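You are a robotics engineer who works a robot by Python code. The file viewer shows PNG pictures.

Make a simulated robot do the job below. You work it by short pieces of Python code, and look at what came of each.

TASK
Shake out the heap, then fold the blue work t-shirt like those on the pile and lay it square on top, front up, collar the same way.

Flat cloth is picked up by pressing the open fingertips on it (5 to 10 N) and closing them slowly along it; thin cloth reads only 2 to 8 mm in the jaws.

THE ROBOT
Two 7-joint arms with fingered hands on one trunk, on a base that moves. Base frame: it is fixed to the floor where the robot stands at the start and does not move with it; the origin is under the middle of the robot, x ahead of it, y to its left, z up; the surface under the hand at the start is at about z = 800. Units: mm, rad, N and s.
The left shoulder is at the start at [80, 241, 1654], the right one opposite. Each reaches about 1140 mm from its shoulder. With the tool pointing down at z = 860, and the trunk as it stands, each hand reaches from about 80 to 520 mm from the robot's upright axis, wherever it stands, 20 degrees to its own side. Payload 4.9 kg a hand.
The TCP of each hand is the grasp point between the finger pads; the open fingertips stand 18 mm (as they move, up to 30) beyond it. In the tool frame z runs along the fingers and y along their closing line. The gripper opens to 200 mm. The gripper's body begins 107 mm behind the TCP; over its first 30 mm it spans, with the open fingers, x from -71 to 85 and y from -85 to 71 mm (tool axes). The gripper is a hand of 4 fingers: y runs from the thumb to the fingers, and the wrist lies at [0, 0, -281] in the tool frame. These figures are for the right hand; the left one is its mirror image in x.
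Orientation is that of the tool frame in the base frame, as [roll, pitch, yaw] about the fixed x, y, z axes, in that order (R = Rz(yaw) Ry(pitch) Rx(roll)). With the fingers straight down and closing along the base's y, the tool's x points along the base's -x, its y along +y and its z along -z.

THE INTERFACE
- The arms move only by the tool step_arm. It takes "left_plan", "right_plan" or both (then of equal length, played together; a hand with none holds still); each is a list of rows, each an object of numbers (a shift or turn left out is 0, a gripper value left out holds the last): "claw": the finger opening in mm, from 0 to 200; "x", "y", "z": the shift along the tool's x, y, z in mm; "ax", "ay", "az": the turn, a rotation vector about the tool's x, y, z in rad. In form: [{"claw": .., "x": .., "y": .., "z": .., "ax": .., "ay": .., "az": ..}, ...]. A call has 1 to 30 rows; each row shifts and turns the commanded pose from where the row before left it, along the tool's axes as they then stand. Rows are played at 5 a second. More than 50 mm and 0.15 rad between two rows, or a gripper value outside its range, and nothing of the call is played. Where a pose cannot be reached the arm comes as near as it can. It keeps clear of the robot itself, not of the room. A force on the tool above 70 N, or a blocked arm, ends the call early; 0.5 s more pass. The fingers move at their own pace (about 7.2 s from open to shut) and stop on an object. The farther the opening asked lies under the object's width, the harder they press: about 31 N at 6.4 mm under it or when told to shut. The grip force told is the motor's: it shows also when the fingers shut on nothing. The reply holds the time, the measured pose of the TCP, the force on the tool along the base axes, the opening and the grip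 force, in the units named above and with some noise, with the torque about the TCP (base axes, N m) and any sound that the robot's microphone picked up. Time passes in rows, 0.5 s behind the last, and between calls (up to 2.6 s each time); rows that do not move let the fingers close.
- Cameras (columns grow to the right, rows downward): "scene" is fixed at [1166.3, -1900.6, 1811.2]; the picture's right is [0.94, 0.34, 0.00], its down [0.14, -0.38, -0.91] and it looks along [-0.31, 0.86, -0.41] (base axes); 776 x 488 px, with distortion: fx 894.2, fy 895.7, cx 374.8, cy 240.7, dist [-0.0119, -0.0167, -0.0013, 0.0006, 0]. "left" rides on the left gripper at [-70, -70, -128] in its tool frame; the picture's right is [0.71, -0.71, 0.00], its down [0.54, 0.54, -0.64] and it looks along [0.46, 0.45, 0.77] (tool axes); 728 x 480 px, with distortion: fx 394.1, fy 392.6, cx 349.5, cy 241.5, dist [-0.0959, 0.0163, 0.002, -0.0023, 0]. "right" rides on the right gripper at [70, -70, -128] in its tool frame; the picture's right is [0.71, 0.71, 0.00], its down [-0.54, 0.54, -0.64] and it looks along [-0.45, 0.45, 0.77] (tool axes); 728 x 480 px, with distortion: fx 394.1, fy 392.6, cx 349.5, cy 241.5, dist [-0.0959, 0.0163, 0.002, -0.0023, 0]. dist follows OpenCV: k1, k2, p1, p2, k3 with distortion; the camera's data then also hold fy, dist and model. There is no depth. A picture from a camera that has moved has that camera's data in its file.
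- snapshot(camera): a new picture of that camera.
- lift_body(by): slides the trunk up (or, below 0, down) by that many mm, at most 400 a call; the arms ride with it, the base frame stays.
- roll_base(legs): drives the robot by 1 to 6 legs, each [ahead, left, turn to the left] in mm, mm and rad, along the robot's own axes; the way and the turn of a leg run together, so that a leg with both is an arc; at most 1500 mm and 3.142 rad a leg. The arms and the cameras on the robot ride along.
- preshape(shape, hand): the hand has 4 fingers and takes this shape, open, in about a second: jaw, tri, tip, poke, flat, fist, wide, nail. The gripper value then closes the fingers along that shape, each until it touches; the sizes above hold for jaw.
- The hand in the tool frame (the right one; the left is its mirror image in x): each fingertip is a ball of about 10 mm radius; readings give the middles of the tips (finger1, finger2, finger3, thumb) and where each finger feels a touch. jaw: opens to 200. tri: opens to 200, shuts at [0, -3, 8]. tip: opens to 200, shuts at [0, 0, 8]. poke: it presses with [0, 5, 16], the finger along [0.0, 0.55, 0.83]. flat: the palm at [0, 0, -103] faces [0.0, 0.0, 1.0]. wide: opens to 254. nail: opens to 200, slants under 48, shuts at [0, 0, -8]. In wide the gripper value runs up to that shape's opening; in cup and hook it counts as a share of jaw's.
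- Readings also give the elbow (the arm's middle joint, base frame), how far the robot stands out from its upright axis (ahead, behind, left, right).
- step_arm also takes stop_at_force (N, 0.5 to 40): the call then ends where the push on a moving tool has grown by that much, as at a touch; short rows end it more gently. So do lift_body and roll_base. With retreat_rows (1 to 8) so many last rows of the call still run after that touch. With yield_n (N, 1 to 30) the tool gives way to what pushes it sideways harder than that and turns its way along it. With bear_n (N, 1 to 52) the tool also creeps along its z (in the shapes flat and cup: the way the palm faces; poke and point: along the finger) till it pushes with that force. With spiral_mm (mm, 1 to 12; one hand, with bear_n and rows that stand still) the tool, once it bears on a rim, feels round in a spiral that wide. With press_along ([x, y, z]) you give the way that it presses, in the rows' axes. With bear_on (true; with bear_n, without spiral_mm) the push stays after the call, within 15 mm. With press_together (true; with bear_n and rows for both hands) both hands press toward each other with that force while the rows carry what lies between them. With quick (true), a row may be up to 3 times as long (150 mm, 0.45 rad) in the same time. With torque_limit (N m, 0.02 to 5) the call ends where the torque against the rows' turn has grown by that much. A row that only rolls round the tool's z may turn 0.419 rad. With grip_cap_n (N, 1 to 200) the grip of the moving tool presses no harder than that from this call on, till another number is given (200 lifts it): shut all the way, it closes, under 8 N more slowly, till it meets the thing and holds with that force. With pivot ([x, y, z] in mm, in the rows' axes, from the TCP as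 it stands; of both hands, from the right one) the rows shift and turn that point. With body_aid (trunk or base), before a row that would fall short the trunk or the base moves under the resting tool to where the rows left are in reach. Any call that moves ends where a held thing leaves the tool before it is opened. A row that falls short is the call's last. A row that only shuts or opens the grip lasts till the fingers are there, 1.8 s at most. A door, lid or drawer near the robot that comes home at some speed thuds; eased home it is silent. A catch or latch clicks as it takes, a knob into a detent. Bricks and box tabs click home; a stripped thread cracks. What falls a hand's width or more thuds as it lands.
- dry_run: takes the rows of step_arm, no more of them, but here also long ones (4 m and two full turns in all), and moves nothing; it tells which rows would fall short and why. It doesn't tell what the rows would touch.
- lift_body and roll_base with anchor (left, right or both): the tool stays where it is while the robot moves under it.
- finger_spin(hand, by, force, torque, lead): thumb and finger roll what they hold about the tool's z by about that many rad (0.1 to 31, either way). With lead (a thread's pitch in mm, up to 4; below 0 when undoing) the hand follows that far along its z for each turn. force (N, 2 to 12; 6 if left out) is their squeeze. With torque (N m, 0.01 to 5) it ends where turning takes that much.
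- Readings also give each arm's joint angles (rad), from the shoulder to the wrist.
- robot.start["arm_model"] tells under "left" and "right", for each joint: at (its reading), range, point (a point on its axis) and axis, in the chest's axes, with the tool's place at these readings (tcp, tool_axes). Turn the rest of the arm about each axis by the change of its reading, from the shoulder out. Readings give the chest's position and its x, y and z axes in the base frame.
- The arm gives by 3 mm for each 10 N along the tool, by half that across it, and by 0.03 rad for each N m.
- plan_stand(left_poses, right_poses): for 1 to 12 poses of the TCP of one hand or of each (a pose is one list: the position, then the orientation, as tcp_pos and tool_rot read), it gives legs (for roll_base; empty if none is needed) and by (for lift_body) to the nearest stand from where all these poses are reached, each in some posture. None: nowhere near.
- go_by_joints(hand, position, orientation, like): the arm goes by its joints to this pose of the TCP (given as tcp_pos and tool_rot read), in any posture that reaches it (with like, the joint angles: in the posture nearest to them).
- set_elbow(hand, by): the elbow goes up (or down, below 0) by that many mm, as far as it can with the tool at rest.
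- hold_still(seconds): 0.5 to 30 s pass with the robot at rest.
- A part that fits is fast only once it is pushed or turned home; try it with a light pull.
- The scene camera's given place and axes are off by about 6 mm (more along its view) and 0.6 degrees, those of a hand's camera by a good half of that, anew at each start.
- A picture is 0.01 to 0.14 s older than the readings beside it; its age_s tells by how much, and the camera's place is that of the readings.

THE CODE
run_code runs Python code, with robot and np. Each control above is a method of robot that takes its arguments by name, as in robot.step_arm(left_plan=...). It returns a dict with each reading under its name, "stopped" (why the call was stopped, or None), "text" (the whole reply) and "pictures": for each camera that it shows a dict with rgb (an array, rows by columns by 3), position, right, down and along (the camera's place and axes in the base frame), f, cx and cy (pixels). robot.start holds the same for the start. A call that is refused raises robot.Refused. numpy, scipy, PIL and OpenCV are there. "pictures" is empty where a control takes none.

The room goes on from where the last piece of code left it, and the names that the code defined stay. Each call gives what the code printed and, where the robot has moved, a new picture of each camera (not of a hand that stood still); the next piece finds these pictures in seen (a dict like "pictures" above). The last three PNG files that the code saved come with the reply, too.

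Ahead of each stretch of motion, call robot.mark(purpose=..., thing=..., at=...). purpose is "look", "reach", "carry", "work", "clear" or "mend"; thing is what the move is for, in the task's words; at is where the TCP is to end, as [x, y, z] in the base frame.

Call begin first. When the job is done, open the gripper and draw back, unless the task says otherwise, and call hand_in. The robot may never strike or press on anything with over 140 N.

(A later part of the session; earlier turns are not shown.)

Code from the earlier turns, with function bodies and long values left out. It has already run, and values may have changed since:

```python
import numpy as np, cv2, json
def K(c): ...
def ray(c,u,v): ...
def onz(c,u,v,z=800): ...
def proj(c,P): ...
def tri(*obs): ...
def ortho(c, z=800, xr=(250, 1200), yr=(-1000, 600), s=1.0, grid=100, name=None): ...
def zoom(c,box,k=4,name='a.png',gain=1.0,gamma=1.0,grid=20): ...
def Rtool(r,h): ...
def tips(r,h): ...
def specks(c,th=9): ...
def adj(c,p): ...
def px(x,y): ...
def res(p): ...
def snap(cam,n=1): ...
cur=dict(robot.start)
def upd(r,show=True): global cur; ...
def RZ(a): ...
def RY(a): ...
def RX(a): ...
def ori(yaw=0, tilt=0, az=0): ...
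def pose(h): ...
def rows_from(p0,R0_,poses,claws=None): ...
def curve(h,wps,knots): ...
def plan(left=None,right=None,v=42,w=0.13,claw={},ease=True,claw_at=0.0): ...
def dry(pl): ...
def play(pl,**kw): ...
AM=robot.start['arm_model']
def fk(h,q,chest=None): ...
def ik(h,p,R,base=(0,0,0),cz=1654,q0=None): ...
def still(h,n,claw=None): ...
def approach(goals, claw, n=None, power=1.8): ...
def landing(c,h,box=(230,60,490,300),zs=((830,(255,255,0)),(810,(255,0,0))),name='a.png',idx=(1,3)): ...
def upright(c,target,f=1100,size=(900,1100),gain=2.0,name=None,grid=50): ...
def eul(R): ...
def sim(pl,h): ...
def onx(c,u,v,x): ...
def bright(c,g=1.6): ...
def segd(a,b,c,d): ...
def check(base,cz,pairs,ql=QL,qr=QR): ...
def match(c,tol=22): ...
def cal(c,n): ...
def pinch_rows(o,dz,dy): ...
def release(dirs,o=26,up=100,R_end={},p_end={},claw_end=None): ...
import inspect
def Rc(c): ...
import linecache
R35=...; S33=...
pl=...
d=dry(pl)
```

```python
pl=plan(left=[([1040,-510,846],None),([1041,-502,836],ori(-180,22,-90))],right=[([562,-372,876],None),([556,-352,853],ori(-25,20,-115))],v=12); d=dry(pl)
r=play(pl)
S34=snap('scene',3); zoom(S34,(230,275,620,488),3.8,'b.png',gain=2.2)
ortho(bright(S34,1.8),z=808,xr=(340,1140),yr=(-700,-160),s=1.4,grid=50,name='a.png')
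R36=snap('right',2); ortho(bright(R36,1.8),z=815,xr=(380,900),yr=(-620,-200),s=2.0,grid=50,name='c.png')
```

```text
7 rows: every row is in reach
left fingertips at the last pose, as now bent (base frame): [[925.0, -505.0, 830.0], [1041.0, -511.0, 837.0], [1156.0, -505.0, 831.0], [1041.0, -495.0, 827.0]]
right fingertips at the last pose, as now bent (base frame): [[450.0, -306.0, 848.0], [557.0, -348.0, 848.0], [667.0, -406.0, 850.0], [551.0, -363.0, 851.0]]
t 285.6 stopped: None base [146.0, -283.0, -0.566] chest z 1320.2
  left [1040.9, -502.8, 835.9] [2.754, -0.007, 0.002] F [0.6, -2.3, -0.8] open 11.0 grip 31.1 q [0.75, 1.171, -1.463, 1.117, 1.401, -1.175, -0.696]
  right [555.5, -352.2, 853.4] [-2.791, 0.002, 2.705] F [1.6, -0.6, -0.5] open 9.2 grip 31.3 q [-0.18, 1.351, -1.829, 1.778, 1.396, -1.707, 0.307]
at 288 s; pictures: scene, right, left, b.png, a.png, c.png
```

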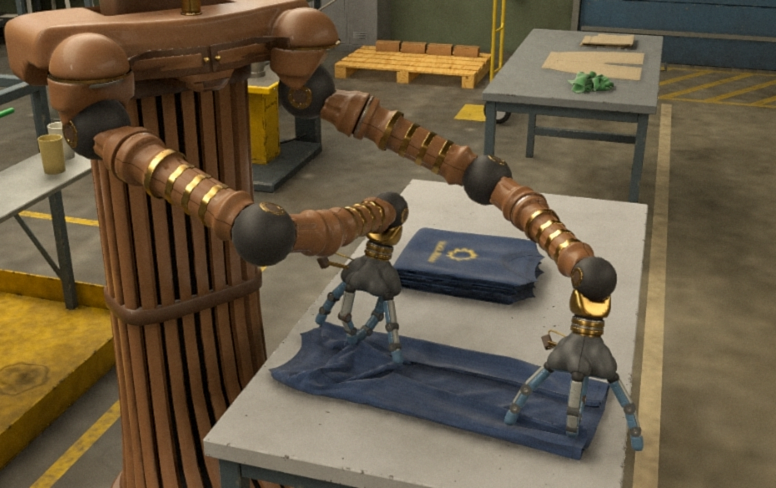

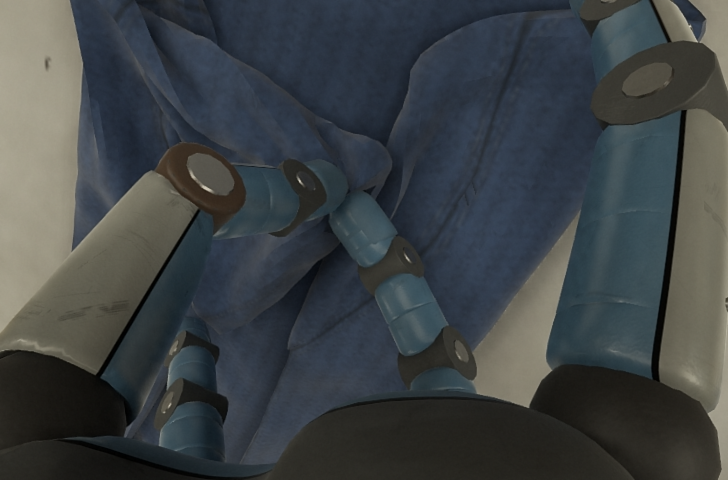

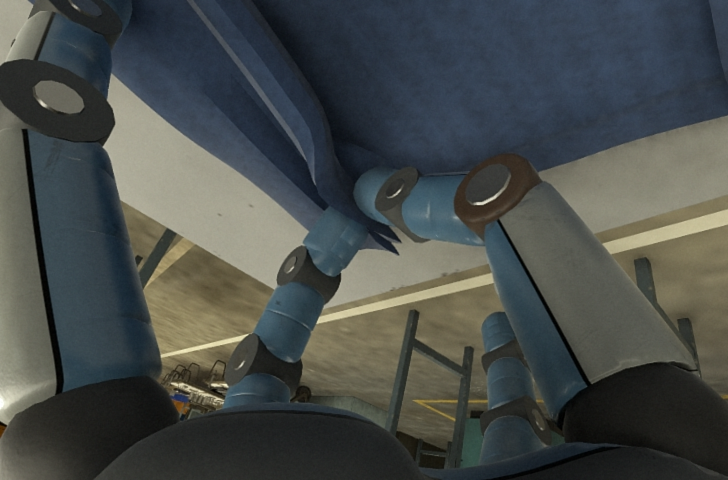

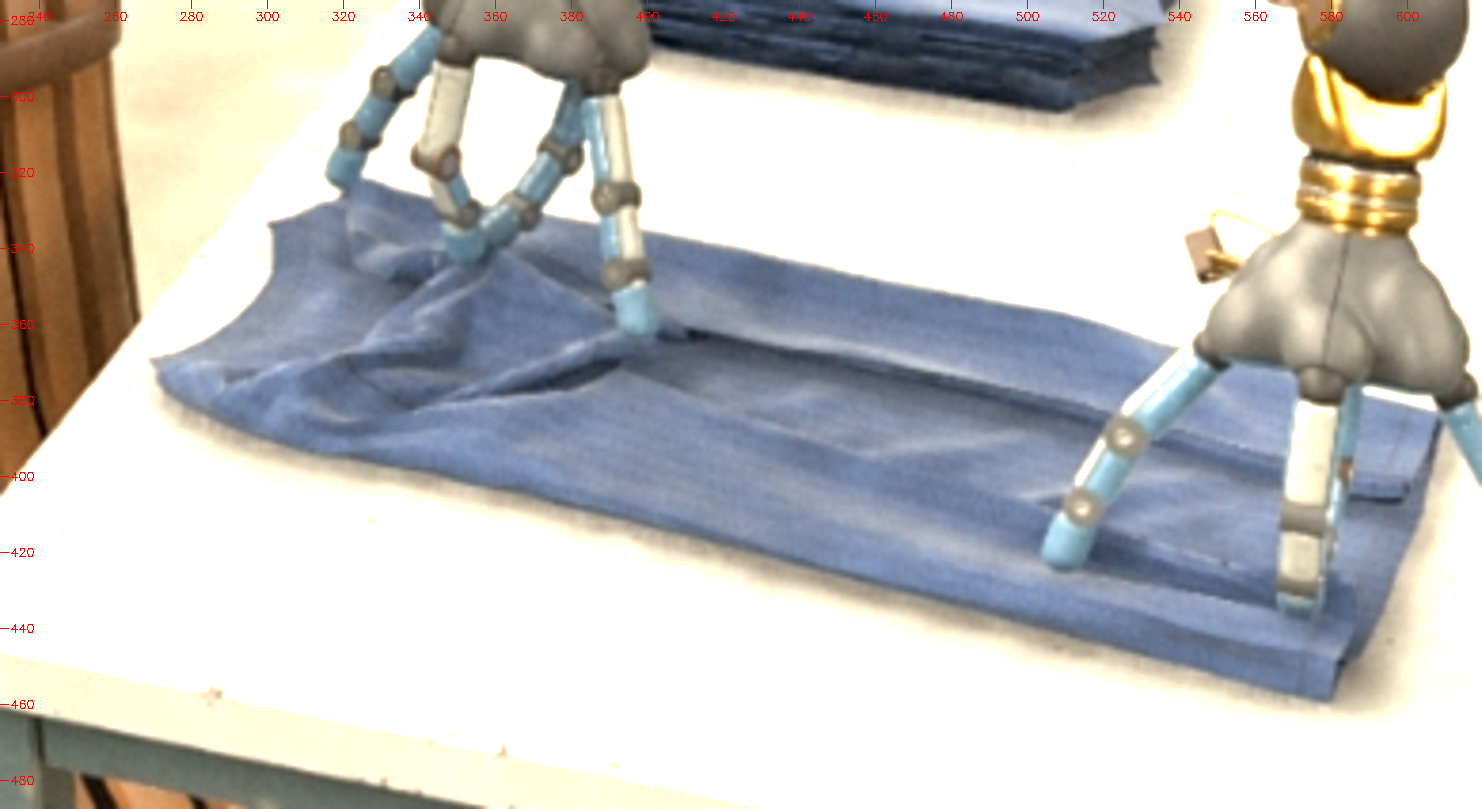

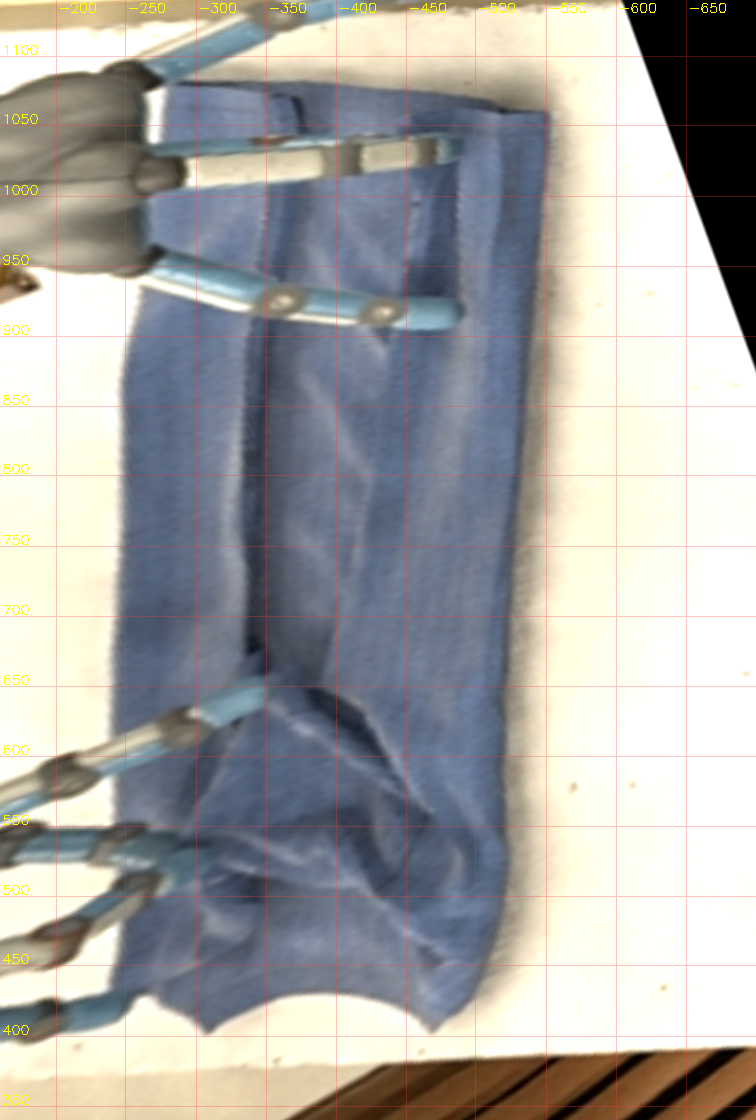

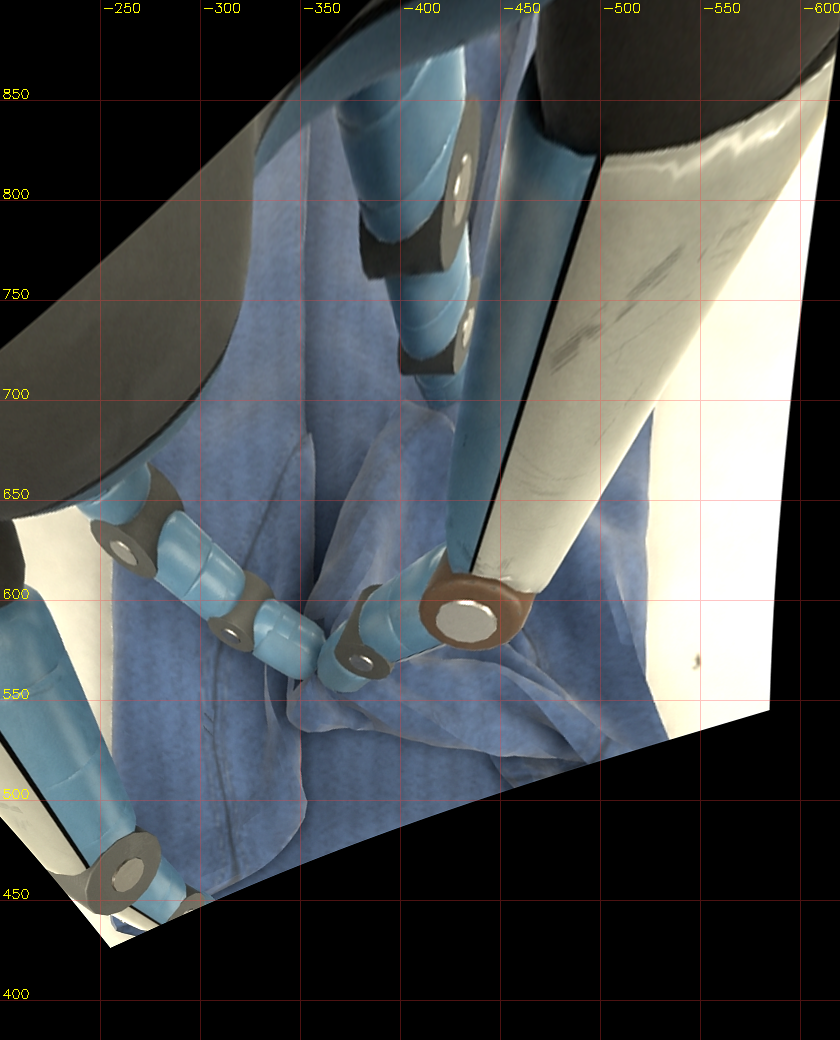

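```python
print(np.round(AM['left']['range'],2).tolist()); print(np.round(AM['right']['range'],2).tolist())
ql=np.array(cur['left_joint angles']); qr=np.array(cur['right_joint angles'])
def O(yaw,t): return ori(yaw,t,yaw+90)   # lean about tool x; t>0: fingers point toward tool +y
for yaw in (-72,-112):
  for cz in (1320,):
    print('yaw',yaw,'cz',cz)
    check((175,-415,0),cz,[(([1062,-308,816],O(yaw,0)),([1045,-528,816],O(yaw,0))),(([985,-302,985],O(yaw,0)),([972,-522,985],O(yaw,0))),(([870,-295,1085],O(yaw,8)),([862,-515,1085],O(yaw,8)))],ql,qr)
    check((-75,-415,0),cz,[(([620,-285,1085],O(yaw,8)),([620,-505,1085],O(yaw,8))),(([520,-282,1000],O(yaw,25)),([520,-502,1000],O(yaw,25))),(([452,-280,855],O(yaw,35)),([452,-500,855],O(yaw,35))),(([452,-280,820],O(yaw,0)),([452,-500,820],O(yaw,0)))],ql,qr)
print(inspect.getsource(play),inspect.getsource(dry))
```

```text
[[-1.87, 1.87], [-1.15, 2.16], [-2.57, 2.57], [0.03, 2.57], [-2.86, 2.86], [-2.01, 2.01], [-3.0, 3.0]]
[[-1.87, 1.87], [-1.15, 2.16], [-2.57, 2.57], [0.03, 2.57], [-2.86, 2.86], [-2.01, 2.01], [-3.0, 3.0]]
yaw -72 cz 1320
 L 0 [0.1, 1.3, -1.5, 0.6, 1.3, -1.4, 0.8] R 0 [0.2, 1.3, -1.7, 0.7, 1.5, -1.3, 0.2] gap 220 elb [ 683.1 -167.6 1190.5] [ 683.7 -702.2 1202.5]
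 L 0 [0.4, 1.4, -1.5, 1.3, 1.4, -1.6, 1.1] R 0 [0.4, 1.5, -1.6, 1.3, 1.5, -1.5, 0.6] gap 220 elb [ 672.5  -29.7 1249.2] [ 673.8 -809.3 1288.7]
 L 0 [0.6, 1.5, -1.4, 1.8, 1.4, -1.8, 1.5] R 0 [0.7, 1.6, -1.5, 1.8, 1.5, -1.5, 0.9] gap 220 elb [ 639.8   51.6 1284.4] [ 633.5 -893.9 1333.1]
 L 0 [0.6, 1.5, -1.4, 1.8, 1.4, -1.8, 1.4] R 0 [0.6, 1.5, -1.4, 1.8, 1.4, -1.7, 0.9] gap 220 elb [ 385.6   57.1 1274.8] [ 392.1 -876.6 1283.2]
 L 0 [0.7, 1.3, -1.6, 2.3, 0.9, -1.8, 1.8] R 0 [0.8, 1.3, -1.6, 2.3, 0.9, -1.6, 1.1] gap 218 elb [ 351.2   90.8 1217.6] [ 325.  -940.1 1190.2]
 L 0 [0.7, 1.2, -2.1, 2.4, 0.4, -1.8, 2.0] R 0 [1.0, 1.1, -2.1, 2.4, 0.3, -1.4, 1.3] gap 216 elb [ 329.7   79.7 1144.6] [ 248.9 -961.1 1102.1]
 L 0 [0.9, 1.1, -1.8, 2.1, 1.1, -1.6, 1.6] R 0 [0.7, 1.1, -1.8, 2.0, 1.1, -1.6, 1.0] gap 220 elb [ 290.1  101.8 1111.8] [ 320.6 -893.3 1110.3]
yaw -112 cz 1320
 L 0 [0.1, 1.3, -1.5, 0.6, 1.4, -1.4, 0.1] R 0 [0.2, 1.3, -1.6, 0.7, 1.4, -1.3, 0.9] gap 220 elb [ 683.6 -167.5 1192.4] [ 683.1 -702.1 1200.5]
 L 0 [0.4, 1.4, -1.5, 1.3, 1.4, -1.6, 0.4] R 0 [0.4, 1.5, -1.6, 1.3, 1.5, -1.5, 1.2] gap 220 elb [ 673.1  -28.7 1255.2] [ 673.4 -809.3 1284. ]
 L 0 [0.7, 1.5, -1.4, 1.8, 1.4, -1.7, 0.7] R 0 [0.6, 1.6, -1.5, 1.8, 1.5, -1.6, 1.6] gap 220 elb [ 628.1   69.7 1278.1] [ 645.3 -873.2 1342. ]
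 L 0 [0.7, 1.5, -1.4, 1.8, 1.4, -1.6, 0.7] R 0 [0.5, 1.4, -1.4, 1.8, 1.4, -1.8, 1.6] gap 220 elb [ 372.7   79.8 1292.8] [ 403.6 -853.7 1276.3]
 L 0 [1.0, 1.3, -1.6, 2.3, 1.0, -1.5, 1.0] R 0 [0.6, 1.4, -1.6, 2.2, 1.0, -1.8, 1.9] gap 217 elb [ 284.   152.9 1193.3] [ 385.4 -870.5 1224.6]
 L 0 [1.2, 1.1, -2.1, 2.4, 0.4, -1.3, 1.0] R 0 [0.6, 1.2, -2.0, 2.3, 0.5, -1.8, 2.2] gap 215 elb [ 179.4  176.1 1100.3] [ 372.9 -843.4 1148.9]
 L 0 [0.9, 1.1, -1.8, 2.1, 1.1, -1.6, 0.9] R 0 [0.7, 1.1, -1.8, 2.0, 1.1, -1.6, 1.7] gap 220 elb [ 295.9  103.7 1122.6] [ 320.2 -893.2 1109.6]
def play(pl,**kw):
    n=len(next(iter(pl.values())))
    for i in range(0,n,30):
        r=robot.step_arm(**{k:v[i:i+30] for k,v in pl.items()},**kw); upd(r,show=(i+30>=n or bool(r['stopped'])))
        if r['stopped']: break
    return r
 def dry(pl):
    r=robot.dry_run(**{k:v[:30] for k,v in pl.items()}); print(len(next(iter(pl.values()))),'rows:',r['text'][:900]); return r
at 288 s; pictures: none, as the robot has not moved
```

```python
r=play(plan(left=[([1041,-501,828],None)],right=[([556,-349,838],None)],v=8))
robot.mark(purpose='clear',thing='blue work t-shirt (let go of the right side)',at=[600,-520,960])
pl=release({'left':[0,5,0],'right':[2,5,0]},o=26,R_end={'left':ori(-165,8,-90),'right':ori(-45,6,-120)},p_end={'left':[1015,-540,935],'right':[600,-480,950]},claw_end=36); d=dry(pl)
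if 'every row is in reach' in d['text']:
    r=play(pl)
    robot.mark(purpose='reach',thing='blue work t-shirt (hem corners)',at=[1055,-415,830])
    bx,by,bh=cur['robot x, y, heading']; dv=RZ(-np.degrees(bh))@np.array([172-bx,-412-by,0]); print(dv)
    import inspect; 
    S35=snap('scene',3); zoom(S35,(230,275,620,488),3.8,'b.png',gain=2.2)
    ortho(bright(S35,1.8),z=808,xr=(340,1140),yr=(-700,-160),s=1.4,grid=50,name='a.png')
```

```text
t 292.2 stopped: None base [146.0, -283.0, -0.566] chest z 1320.2
  left [1040.8, -500.1, 828.6] [2.754, -0.007, 0.004] F [0.8, -1.6, 0.6] open 11.0 grip 31.1 q [0.752, 1.162, -1.464, 1.11, 1.396, -1.169, -0.705]
  right [556.1, -348.9, 837.6] [-2.789, 0.002, 2.705] F [1.5, -1.0, 0.6] open 9.2 grip 31.1 q [-0.19, 1.33, -1.843, 1.754, 1.375, -1.693, 0.3]
10 rows: every row is in reach
left fingertips at the last pose, as now bent (base frame): [[903.0, -571.0, 933.0], [1017.0, -549.0, 933.0], [1126.0, -512.0, 925.0], [1012.0, -531.0, 927.0]]
right fingertips at the last pose, as now bent (base frame): [[518.0, -400.0, 941.0], [604.0, -476.0, 947.0], [688.0, -567.0, 950.0], [593.0, -488.0, 945.0]]
t 294.7 stopped: None base [146.0, -283.0, -0.564] chest z 1320.4
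  left [1015.0, -540.7, 935.3] [3.009, 0.037, 0.251] F [0.8, -2.2, -1.1] open 33.2 grip 0.0 q [0.597, 1.368, -1.491, 1.122, 1.417, -1.429, -0.232]
  right [600.8, -479.7, 950.5] [-3.037, 0.026, 2.365] F [0.2, 0.5, 0.6] open 34.5 grip 0.1 q [0.232, 1.443, -1.681, 1.986, 1.421, -1.63, 0.403]
[ 90.9 -95.1   0. ]
at 295 s; pictures: scene, right, left, b.png, a.png
```

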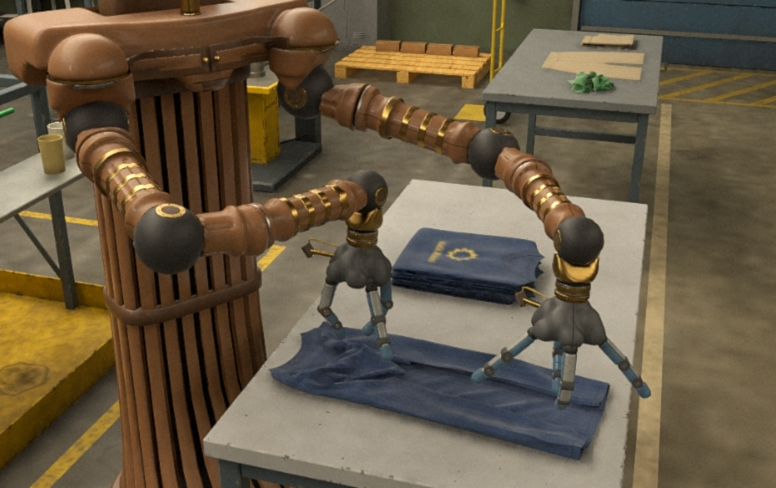

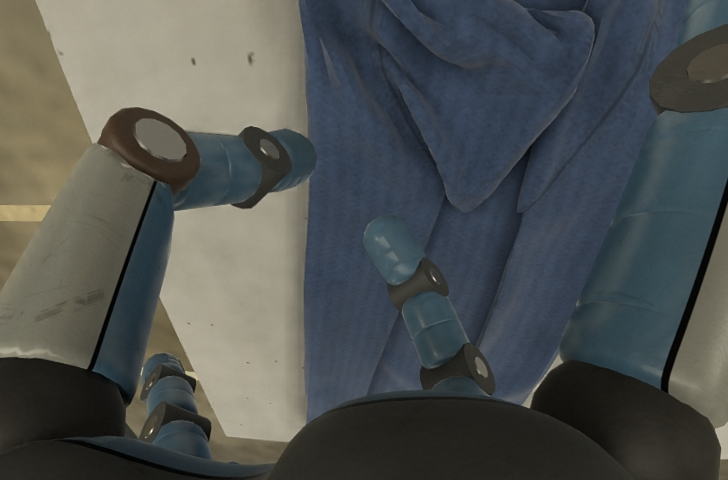

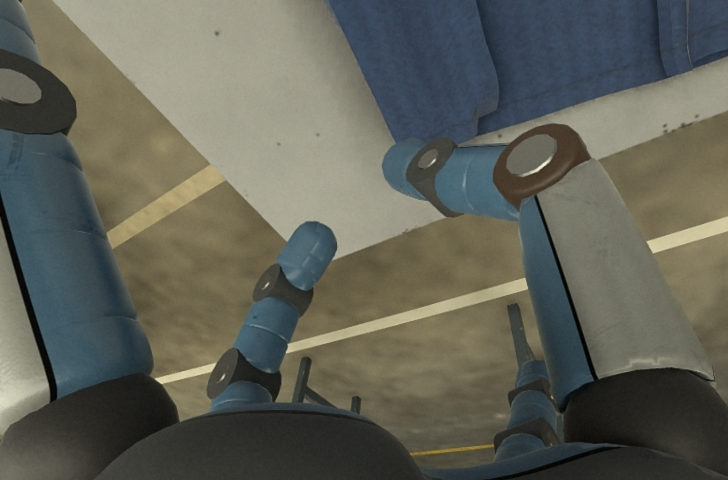

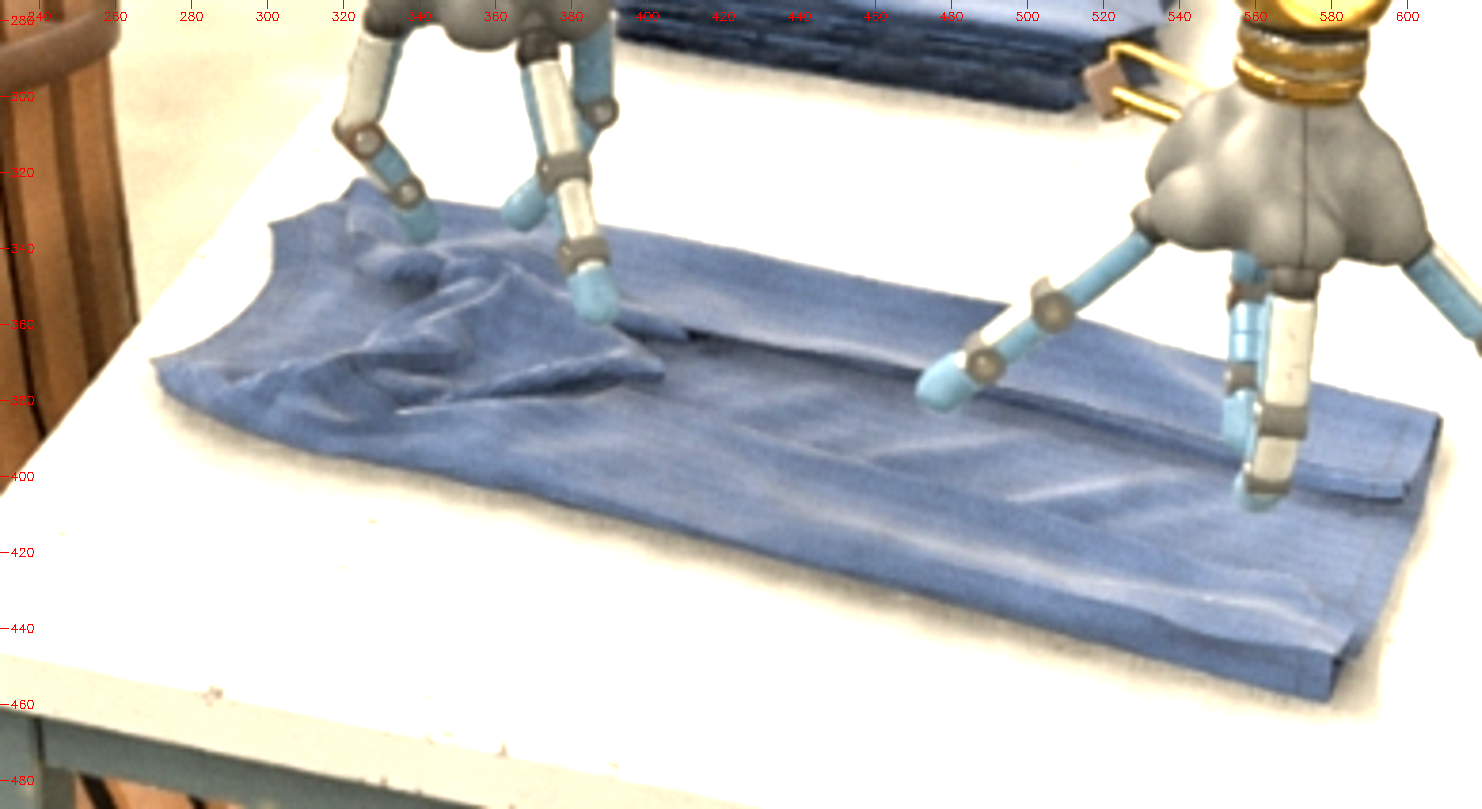

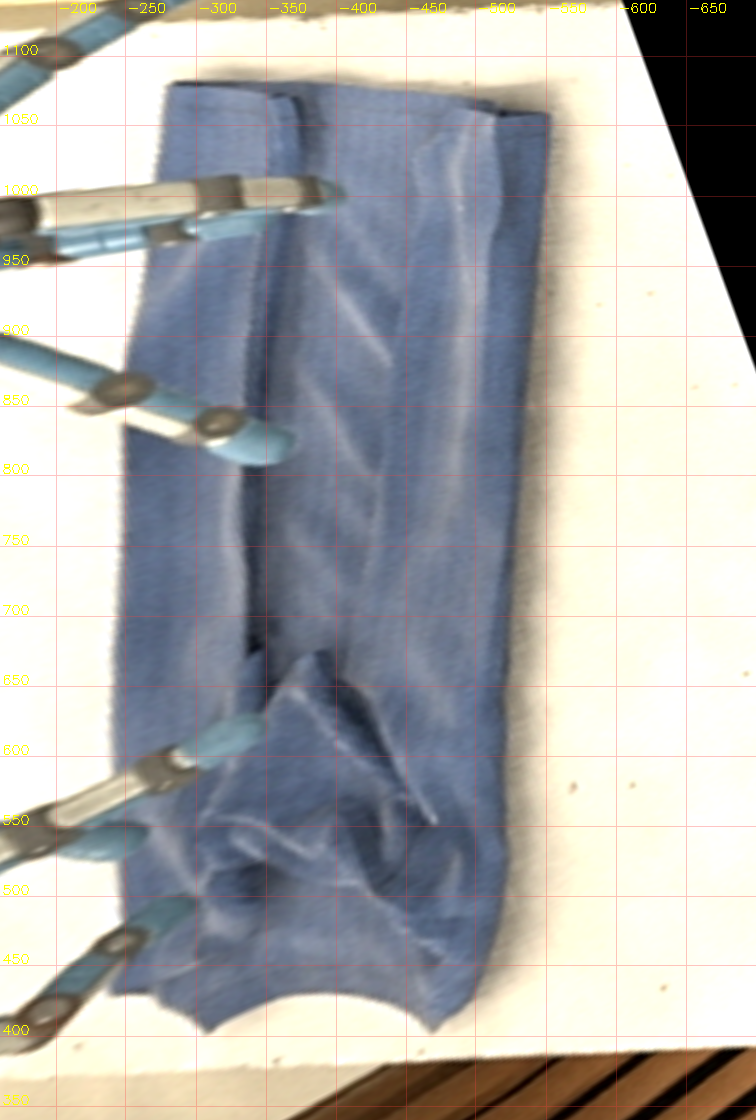

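```python
print(cur['stands out']); print(cur['text'][-900:])
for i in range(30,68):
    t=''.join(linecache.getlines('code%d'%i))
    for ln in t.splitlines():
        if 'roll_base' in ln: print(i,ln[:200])
zoom(S35,(0,200,400,488),3.3,'b.png',gain=1.5)
```

```text
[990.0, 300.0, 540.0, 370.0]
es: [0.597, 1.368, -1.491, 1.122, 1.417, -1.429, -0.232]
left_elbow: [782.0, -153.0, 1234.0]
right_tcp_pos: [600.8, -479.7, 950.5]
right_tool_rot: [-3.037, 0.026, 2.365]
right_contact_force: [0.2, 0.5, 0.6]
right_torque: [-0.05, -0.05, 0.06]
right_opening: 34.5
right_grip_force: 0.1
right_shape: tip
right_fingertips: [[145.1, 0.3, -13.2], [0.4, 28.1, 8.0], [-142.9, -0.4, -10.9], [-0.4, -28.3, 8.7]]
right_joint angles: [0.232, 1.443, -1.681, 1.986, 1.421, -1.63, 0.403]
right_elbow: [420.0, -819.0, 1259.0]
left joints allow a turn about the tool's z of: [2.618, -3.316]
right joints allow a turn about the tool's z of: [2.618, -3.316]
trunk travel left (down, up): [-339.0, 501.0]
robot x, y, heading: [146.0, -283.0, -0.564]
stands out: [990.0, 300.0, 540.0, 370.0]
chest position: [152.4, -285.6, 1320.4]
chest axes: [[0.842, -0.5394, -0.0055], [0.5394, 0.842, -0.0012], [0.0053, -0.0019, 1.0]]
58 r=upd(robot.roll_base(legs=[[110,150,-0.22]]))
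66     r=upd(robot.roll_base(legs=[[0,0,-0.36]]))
at 295 s; pictures: b.png
```

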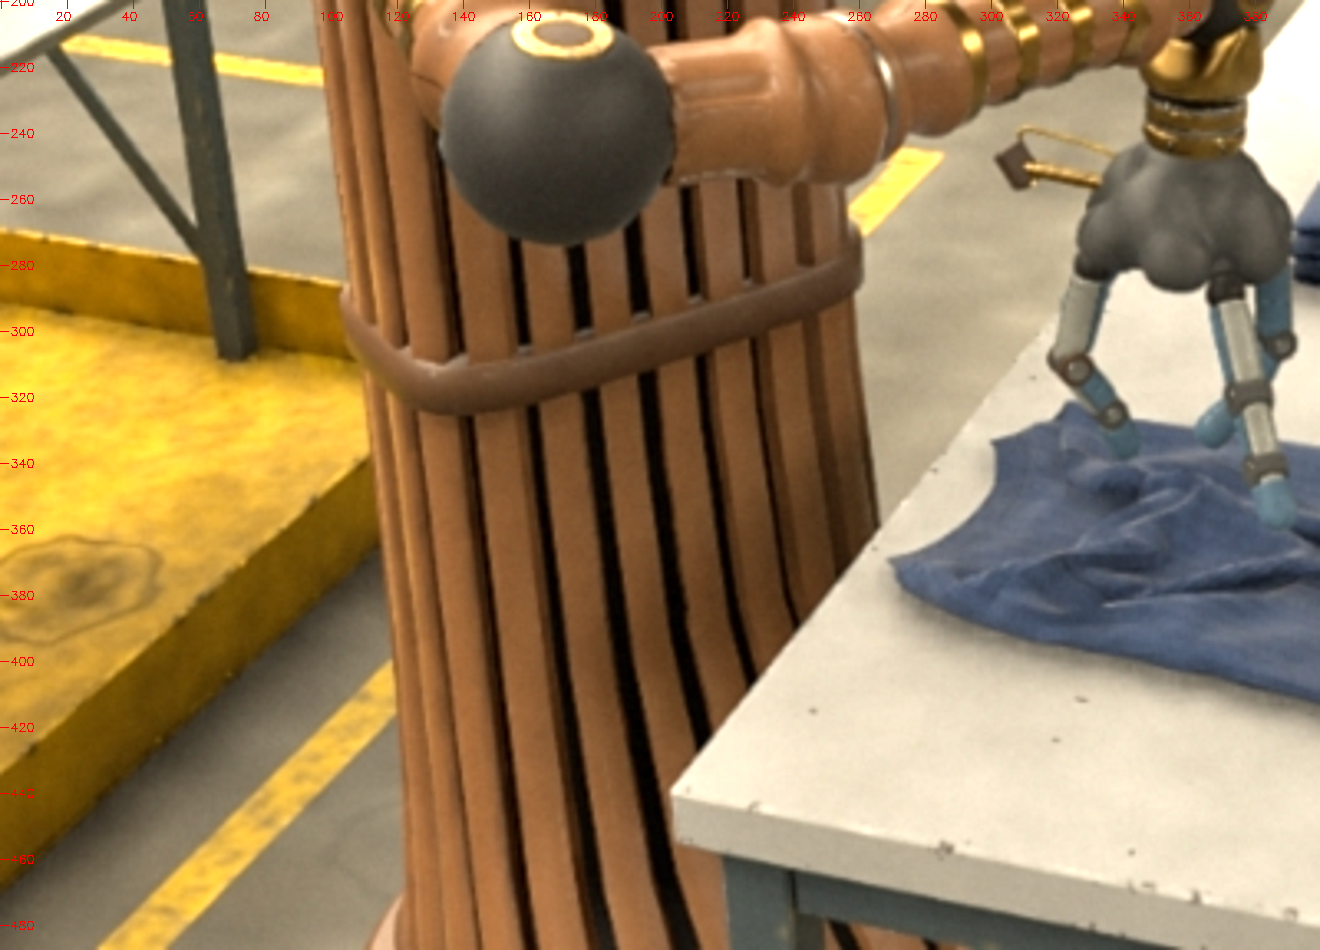

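```python
r=upd(robot.roll_base(legs=[[31,-34,0.484]]))
YW=-76
gl=([1056,-312,885],ori(YW)); gr=([1038,-530,885],ori(YW))
pl=plan(left=[([1055,-235,925],ori(-105)),gl],right=[([860,-450,945],ori(-50)),gr],claw={'left':40,'right':40},v=40); d=dry(pl)
if 'every row is in reach' in d['text'] and not r['stopped']:
    r=play(pl)
    L37=snap('left',2); R37=snap('right',2); S37=snap('scene',3)
    ortho(bright(L37,1.6),z=810,xr=(960,1140),yr=(-420,-220),s=4,grid=20,name='a.png')
    ortho(bright(R37,1.6),z=810,xr=(960,1140),yr=(-620,-420),s=4,grid=20,name='b.png')
```

```text
t 296.8 stopped: None base [162.9, -326.4, -0.082] chest z 1320.4
  left [1052.7, -142.7, 934.8] [3.009, 0.038, 0.749] F [2.0, -1.5, -1.7] open 33.2 grip 0.0 q [0.597, 1.367, -1.489, 1.121, 1.415, -1.429, -0.227]
  right [658.1, -283.8, 950.0] [-3.037, 0.026, 2.854] F [1.5, 0.7, 0.8] open 34.5 grip 0.0 q [0.234, 1.443, -1.681, 1.986, 1.421, -1.628, 0.403]
14 rows: every row is in reach
left fingertips at the last pose, as now bent (base frame): [[1091.0, -454.0, 898.0], [1083.0, -305.0, 876.0], [1020.0, -171.0, 898.0], [1029.0, -319.0, 876.0]]
right fingertips at the last pose, as now bent (base frame): [[1003.0, -390.0, 898.0], [1065.0, -524.0, 877.0], [1072.0, -670.0, 896.0], [1011.0, -538.0, 877.0]]
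t 300.8 stopped: None base [162.9, -326.5, -0.082] chest z 1320.5
  left [1055.3, -311.6, 884.8] [3.14, -0.003, 1.815] F [4.2, -2.6, -1.2] open 37.0 grip 0.0 q [0.18, 1.342, -1.48, 0.768, 1.339, -1.464, 0.915]
  right [1038.4, -531.2, 885.4] [3.138, -0.002, 1.819] F [-0.5, -1.0, 0.4] open 38.0 grip 0.1 q [0.276, 1.367, -1.557, 0.831, 1.407, -1.435, 0.236]
at 301 s; pictures: scene, right, left, a.png, b.png
```

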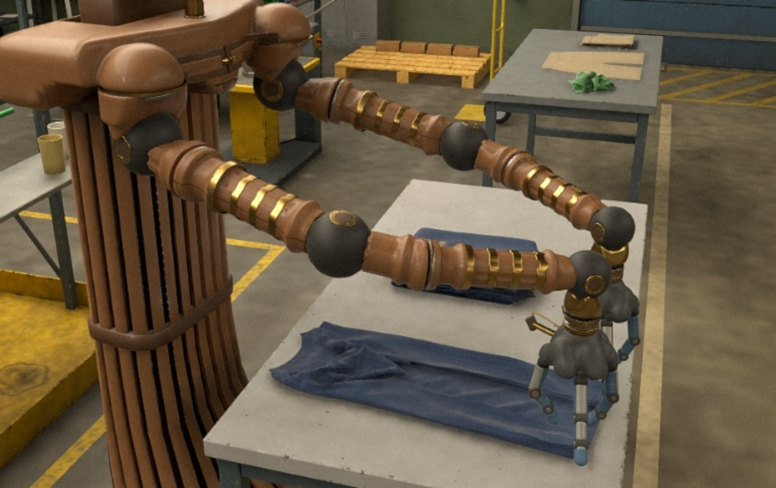

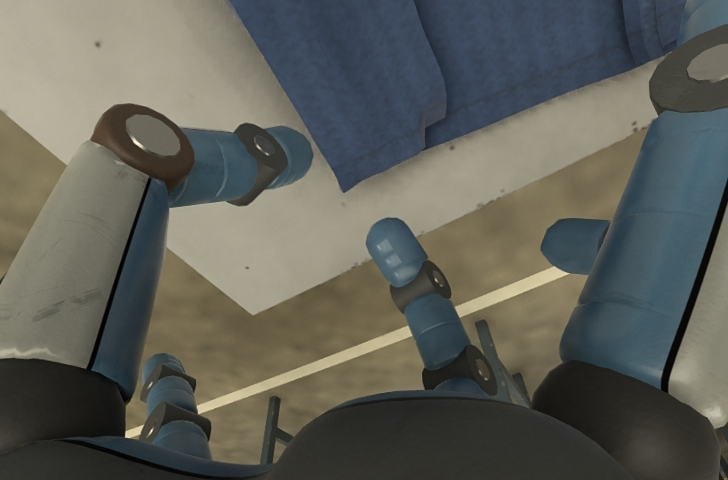

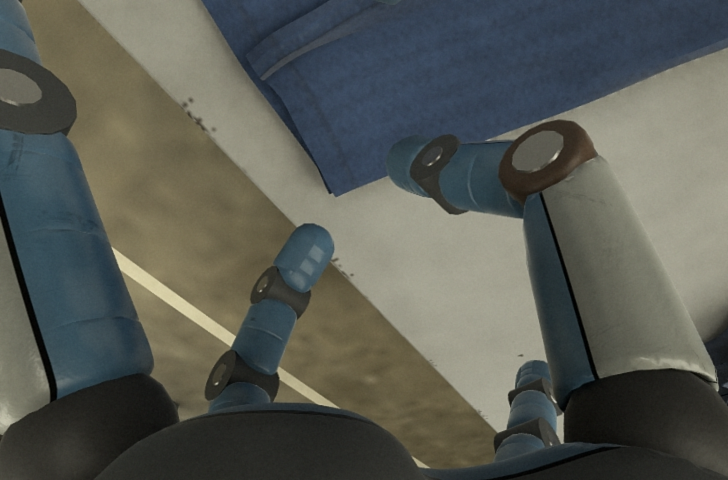

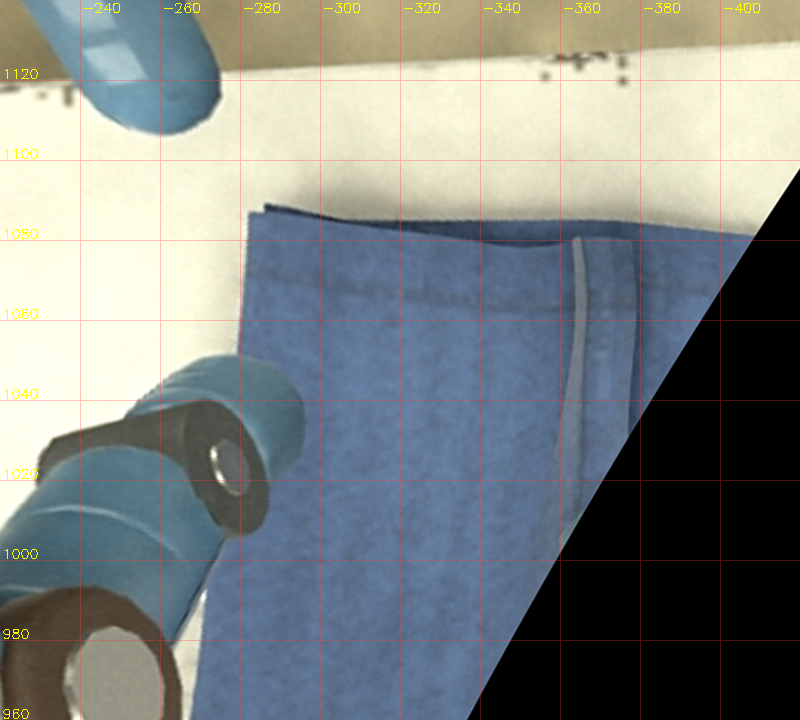

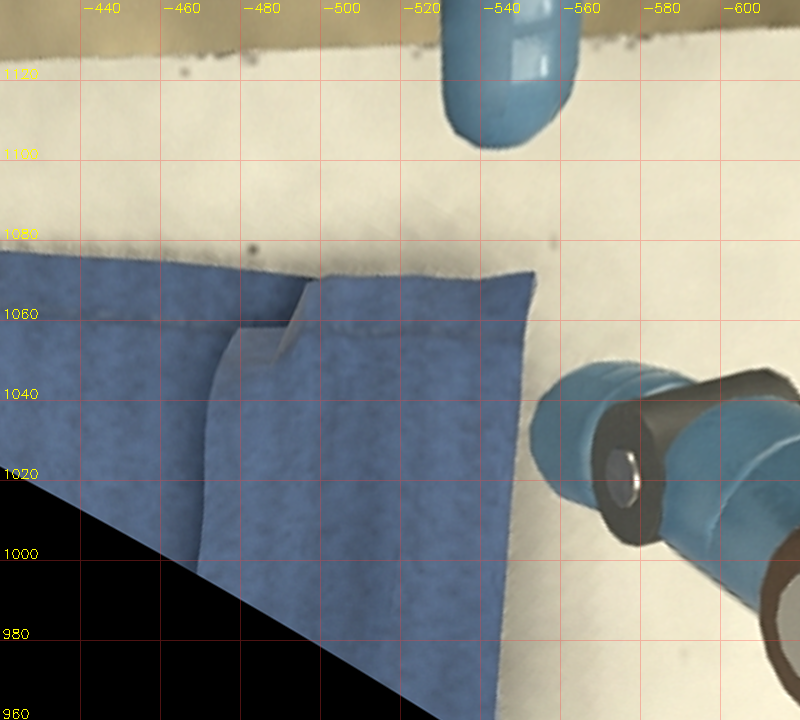

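```python
gl=([1056,-307,843],ori(YW)); gr=([1041,-525,845],ori(YW))
r=play(plan(left=[gl],right=[gr],claw={'left':37,'right':38},v=20))
robot.mark(purpose='work',thing='blue work t-shirt (pinch the hem corners)',at=[1048,-416,817])
r=upd(robot.step_arm(left_plan=pinch_rows(37,17,-2),right_plan=pinch_rows(38,19,-2),bear_n=7))
if not r['stopped']:
    robot.mark(purpose='work',thing='blue work t-shirt (fold the hem up to the shoulders)',at=[455,-390,850])
    r=play(plan(left=[([1052,-307,845],None),([1040,-306,890],None)],right=[([1037,-525,845],None),([1025,-524,890],None)],v=20))
S38=snap('scene',3); zoom(S38,(400,320,650,480),5.6,'b.png',gain=2.2)
```

```text
t 302.1 stopped: None base [162.9, -326.5, -0.082] chest z 1320.2
  left [1056.3, -307.9, 843.1] [-3.142, 0.003, 1.813] F [1.6, -2.1, -0.7] open 35.2 grip 0.1 q [0.157, 1.293, -1.473, 0.698, 1.316, -1.412, 0.871]
  right [1040.9, -525.1, 844.4] [3.142, 0.003, 1.81] F [0.0, -1.0, 1.3] open 36.5 grip 0.1 q [0.222, 1.332, -1.587, 0.735, 1.414, -1.379, 0.209]
t 307.8 stopped: None base [163.0, -326.5, -0.082] chest z 1320.3
  left [1055.7, -307.9, 817.5] [3.138, 0.005, 1.813] F [3.0, -2.7, 6.8] open 20.5 grip 31.0 q [0.127, 1.262, -1.459, 0.634, 1.295, -1.377, 0.838]
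  right [1039.6, -524.7, 816.4] [-3.14, -0.002, 1.81] F [1.7, 0.5, 6.8] open 21.5 grip 30.9 q [0.19, 1.295, -1.574, 0.66, 1.4, -1.349, 0.171]
t 309.5 stopped: None base [162.9, -326.4, -0.082] chest z 1320.6
  left [1038.5, -305.8, 887.8] [3.14, 0.004, 1.813] F [2.8, -5.1, -2.1] open 20.0 grip 30.9 q [0.248, 1.307, -1.433, 0.904, 1.276, -1.504, 0.972]
  right [1024.3, -524.3, 886.7] [-3.14, 0.002, 1.81] F [0.2, -1.0, -1.2] open 21.2 grip 31.5 q [0.305, 1.367, -1.571, 0.916, 1.403, -1.445, 0.302]
at 310 s; pictures: scene, right, left, b.png
```

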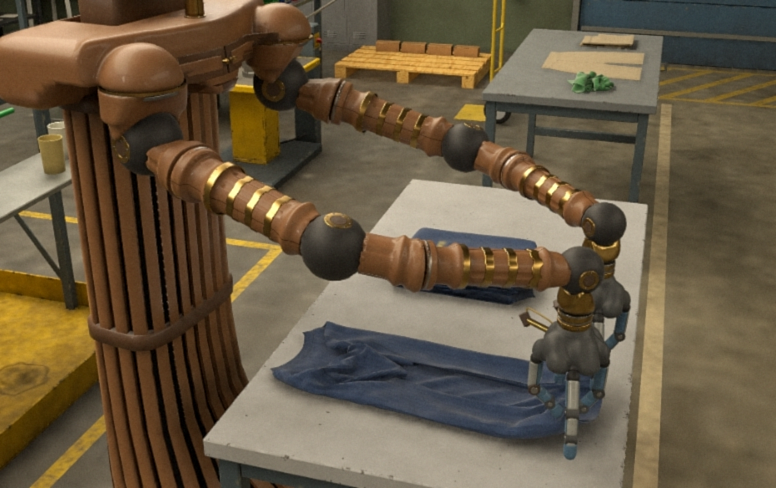

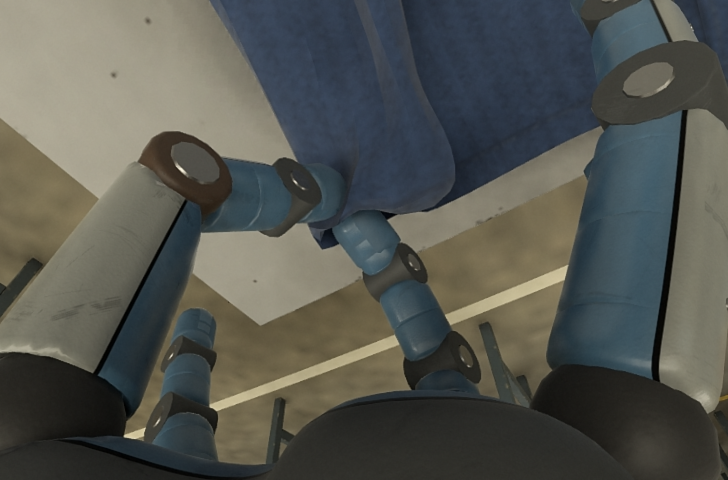

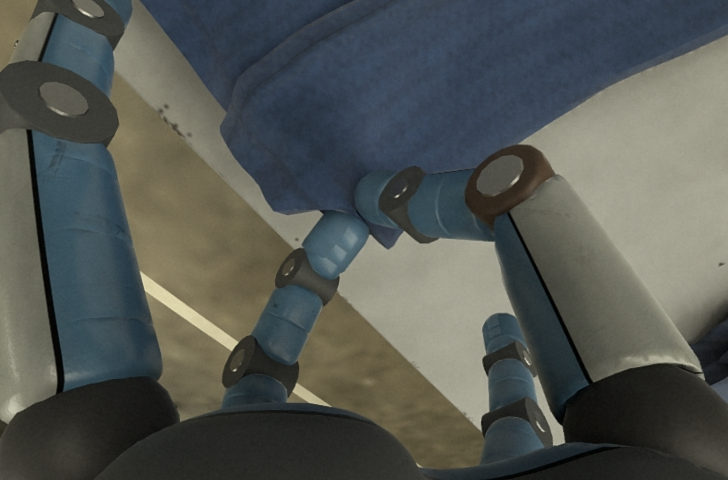

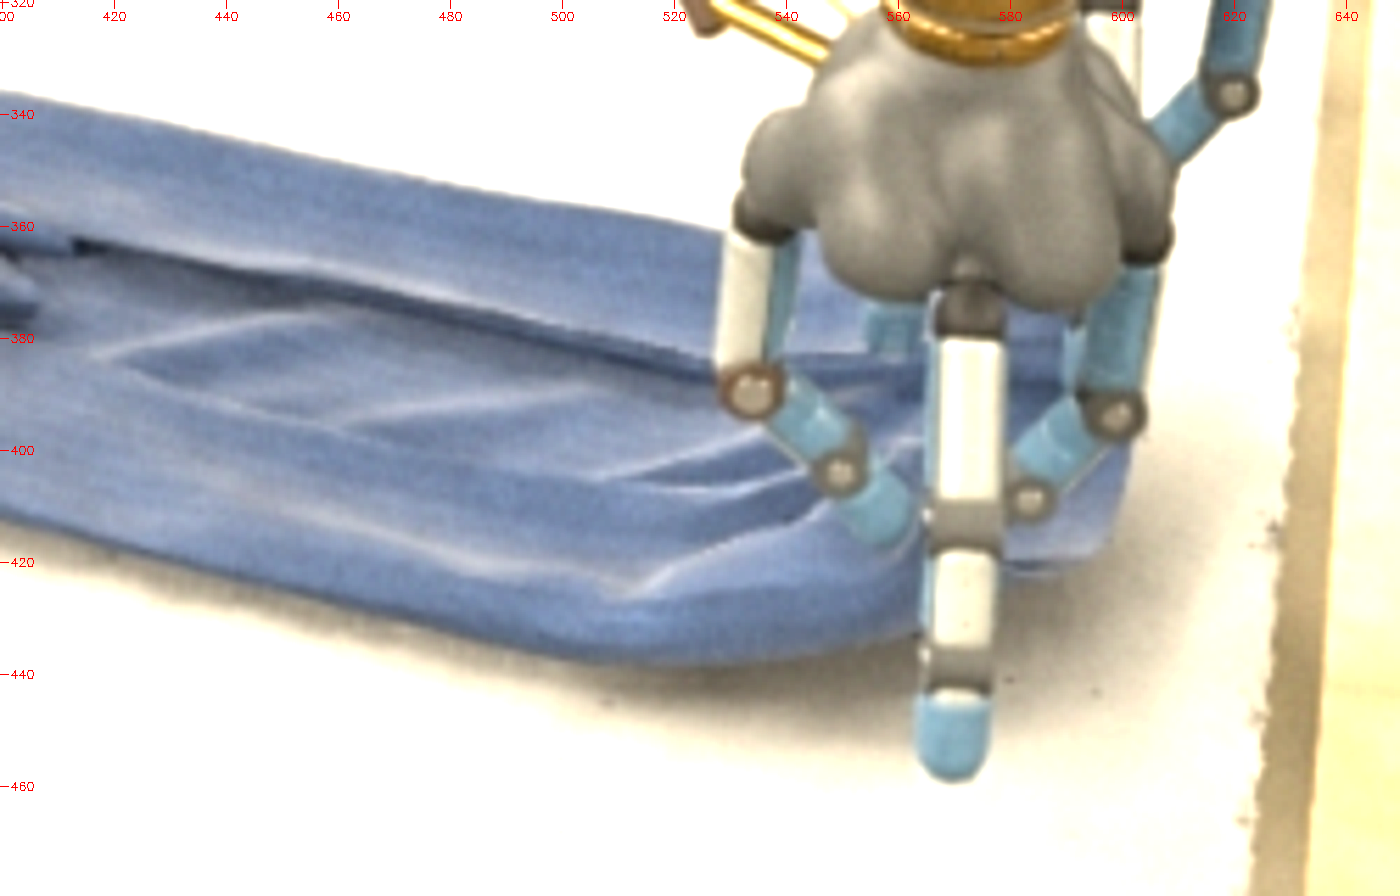

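```python
def two(cs,D=218):
    Lw=[];Rw=[]
    for (x,y,z,a,yaw,t) in cs:
        h=RZ(a)@np.array([0,D/2,0]); c=np.array([x,y,z],float)
        Lw.append((c+h,O(yaw,t))); Rw.append((c-h,O(yaw,t)))
    return dict(left=Lw,right=Rw)
pl=plan(**two([(985,-412,985,-3.5,-76,0),(905,-408,1060,-3,-75,2),(842,-405,1088,-2.5,-74,5)]),v=34); d=dry(pl)
if 'every row is in reach' in d['text']:
    r=play(pl)
    if not r['stopped']:
        r=upd(robot.roll_base(legs=[[-215,0,0]]))
    S39=snap('scene',3); zoom(S39,(230,200,620,488),3.6,'b.png',gain=2.2)
```

```text
11 rows: every row is in reach
left fingertips at the last pose, as now bent (base frame): [[881.0, -408.0, 1082.0], [856.0, -295.0, 1087.0], [816.0, -185.0, 1082.0], [838.0, -300.0, 1084.0]]
right fingertips at the last pose, as now bent (base frame): [[805.0, -404.0, 1082.0], [846.0, -512.0, 1087.0], [869.0, -626.0, 1082.0], [826.0, -517.0, 1084.0]]
t 312.7 stopped: None base [162.9, -326.4, -0.082] chest z 1323.5
  left [848.1, -296.0, 1087.6] [3.06, 0.0, 1.848] F [4.5, -1.7, 0.1] open 20.0 grip 31.4 q [0.567, 1.501, -1.405, 1.813, 1.454, -1.749, 1.58]
  right [836.7, -514.0, 1088.4] [3.058, -0.003, 1.85] F [1.2, 1.3, -0.2] open 21.2 grip 30.6 q [0.7, 1.539, -1.438, 1.841, 1.515, -1.644, 0.775]
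t 315.1 stopped: None base [-48.1, -309.4, -0.086] chest z 1323.6
  left [636.5, -280.8, 1088.6] [3.06, 0.0, 1.847] F [2.8, -1.3, -0.9] open 20.0 grip 31.3 q [0.565, 1.501, -1.403, 1.813, 1.454, -1.751, 1.581]
  right [625.1, -498.2, 1088.7] [3.058, -0.002, 1.848] F [1.1, 0.4, 0.1] open 21.2 grip 31.0 q [0.7, 1.539, -1.438, 1.841, 1.515, -1.644, 0.775]
at 316 s; pictures: scene, right, left, b.png
```

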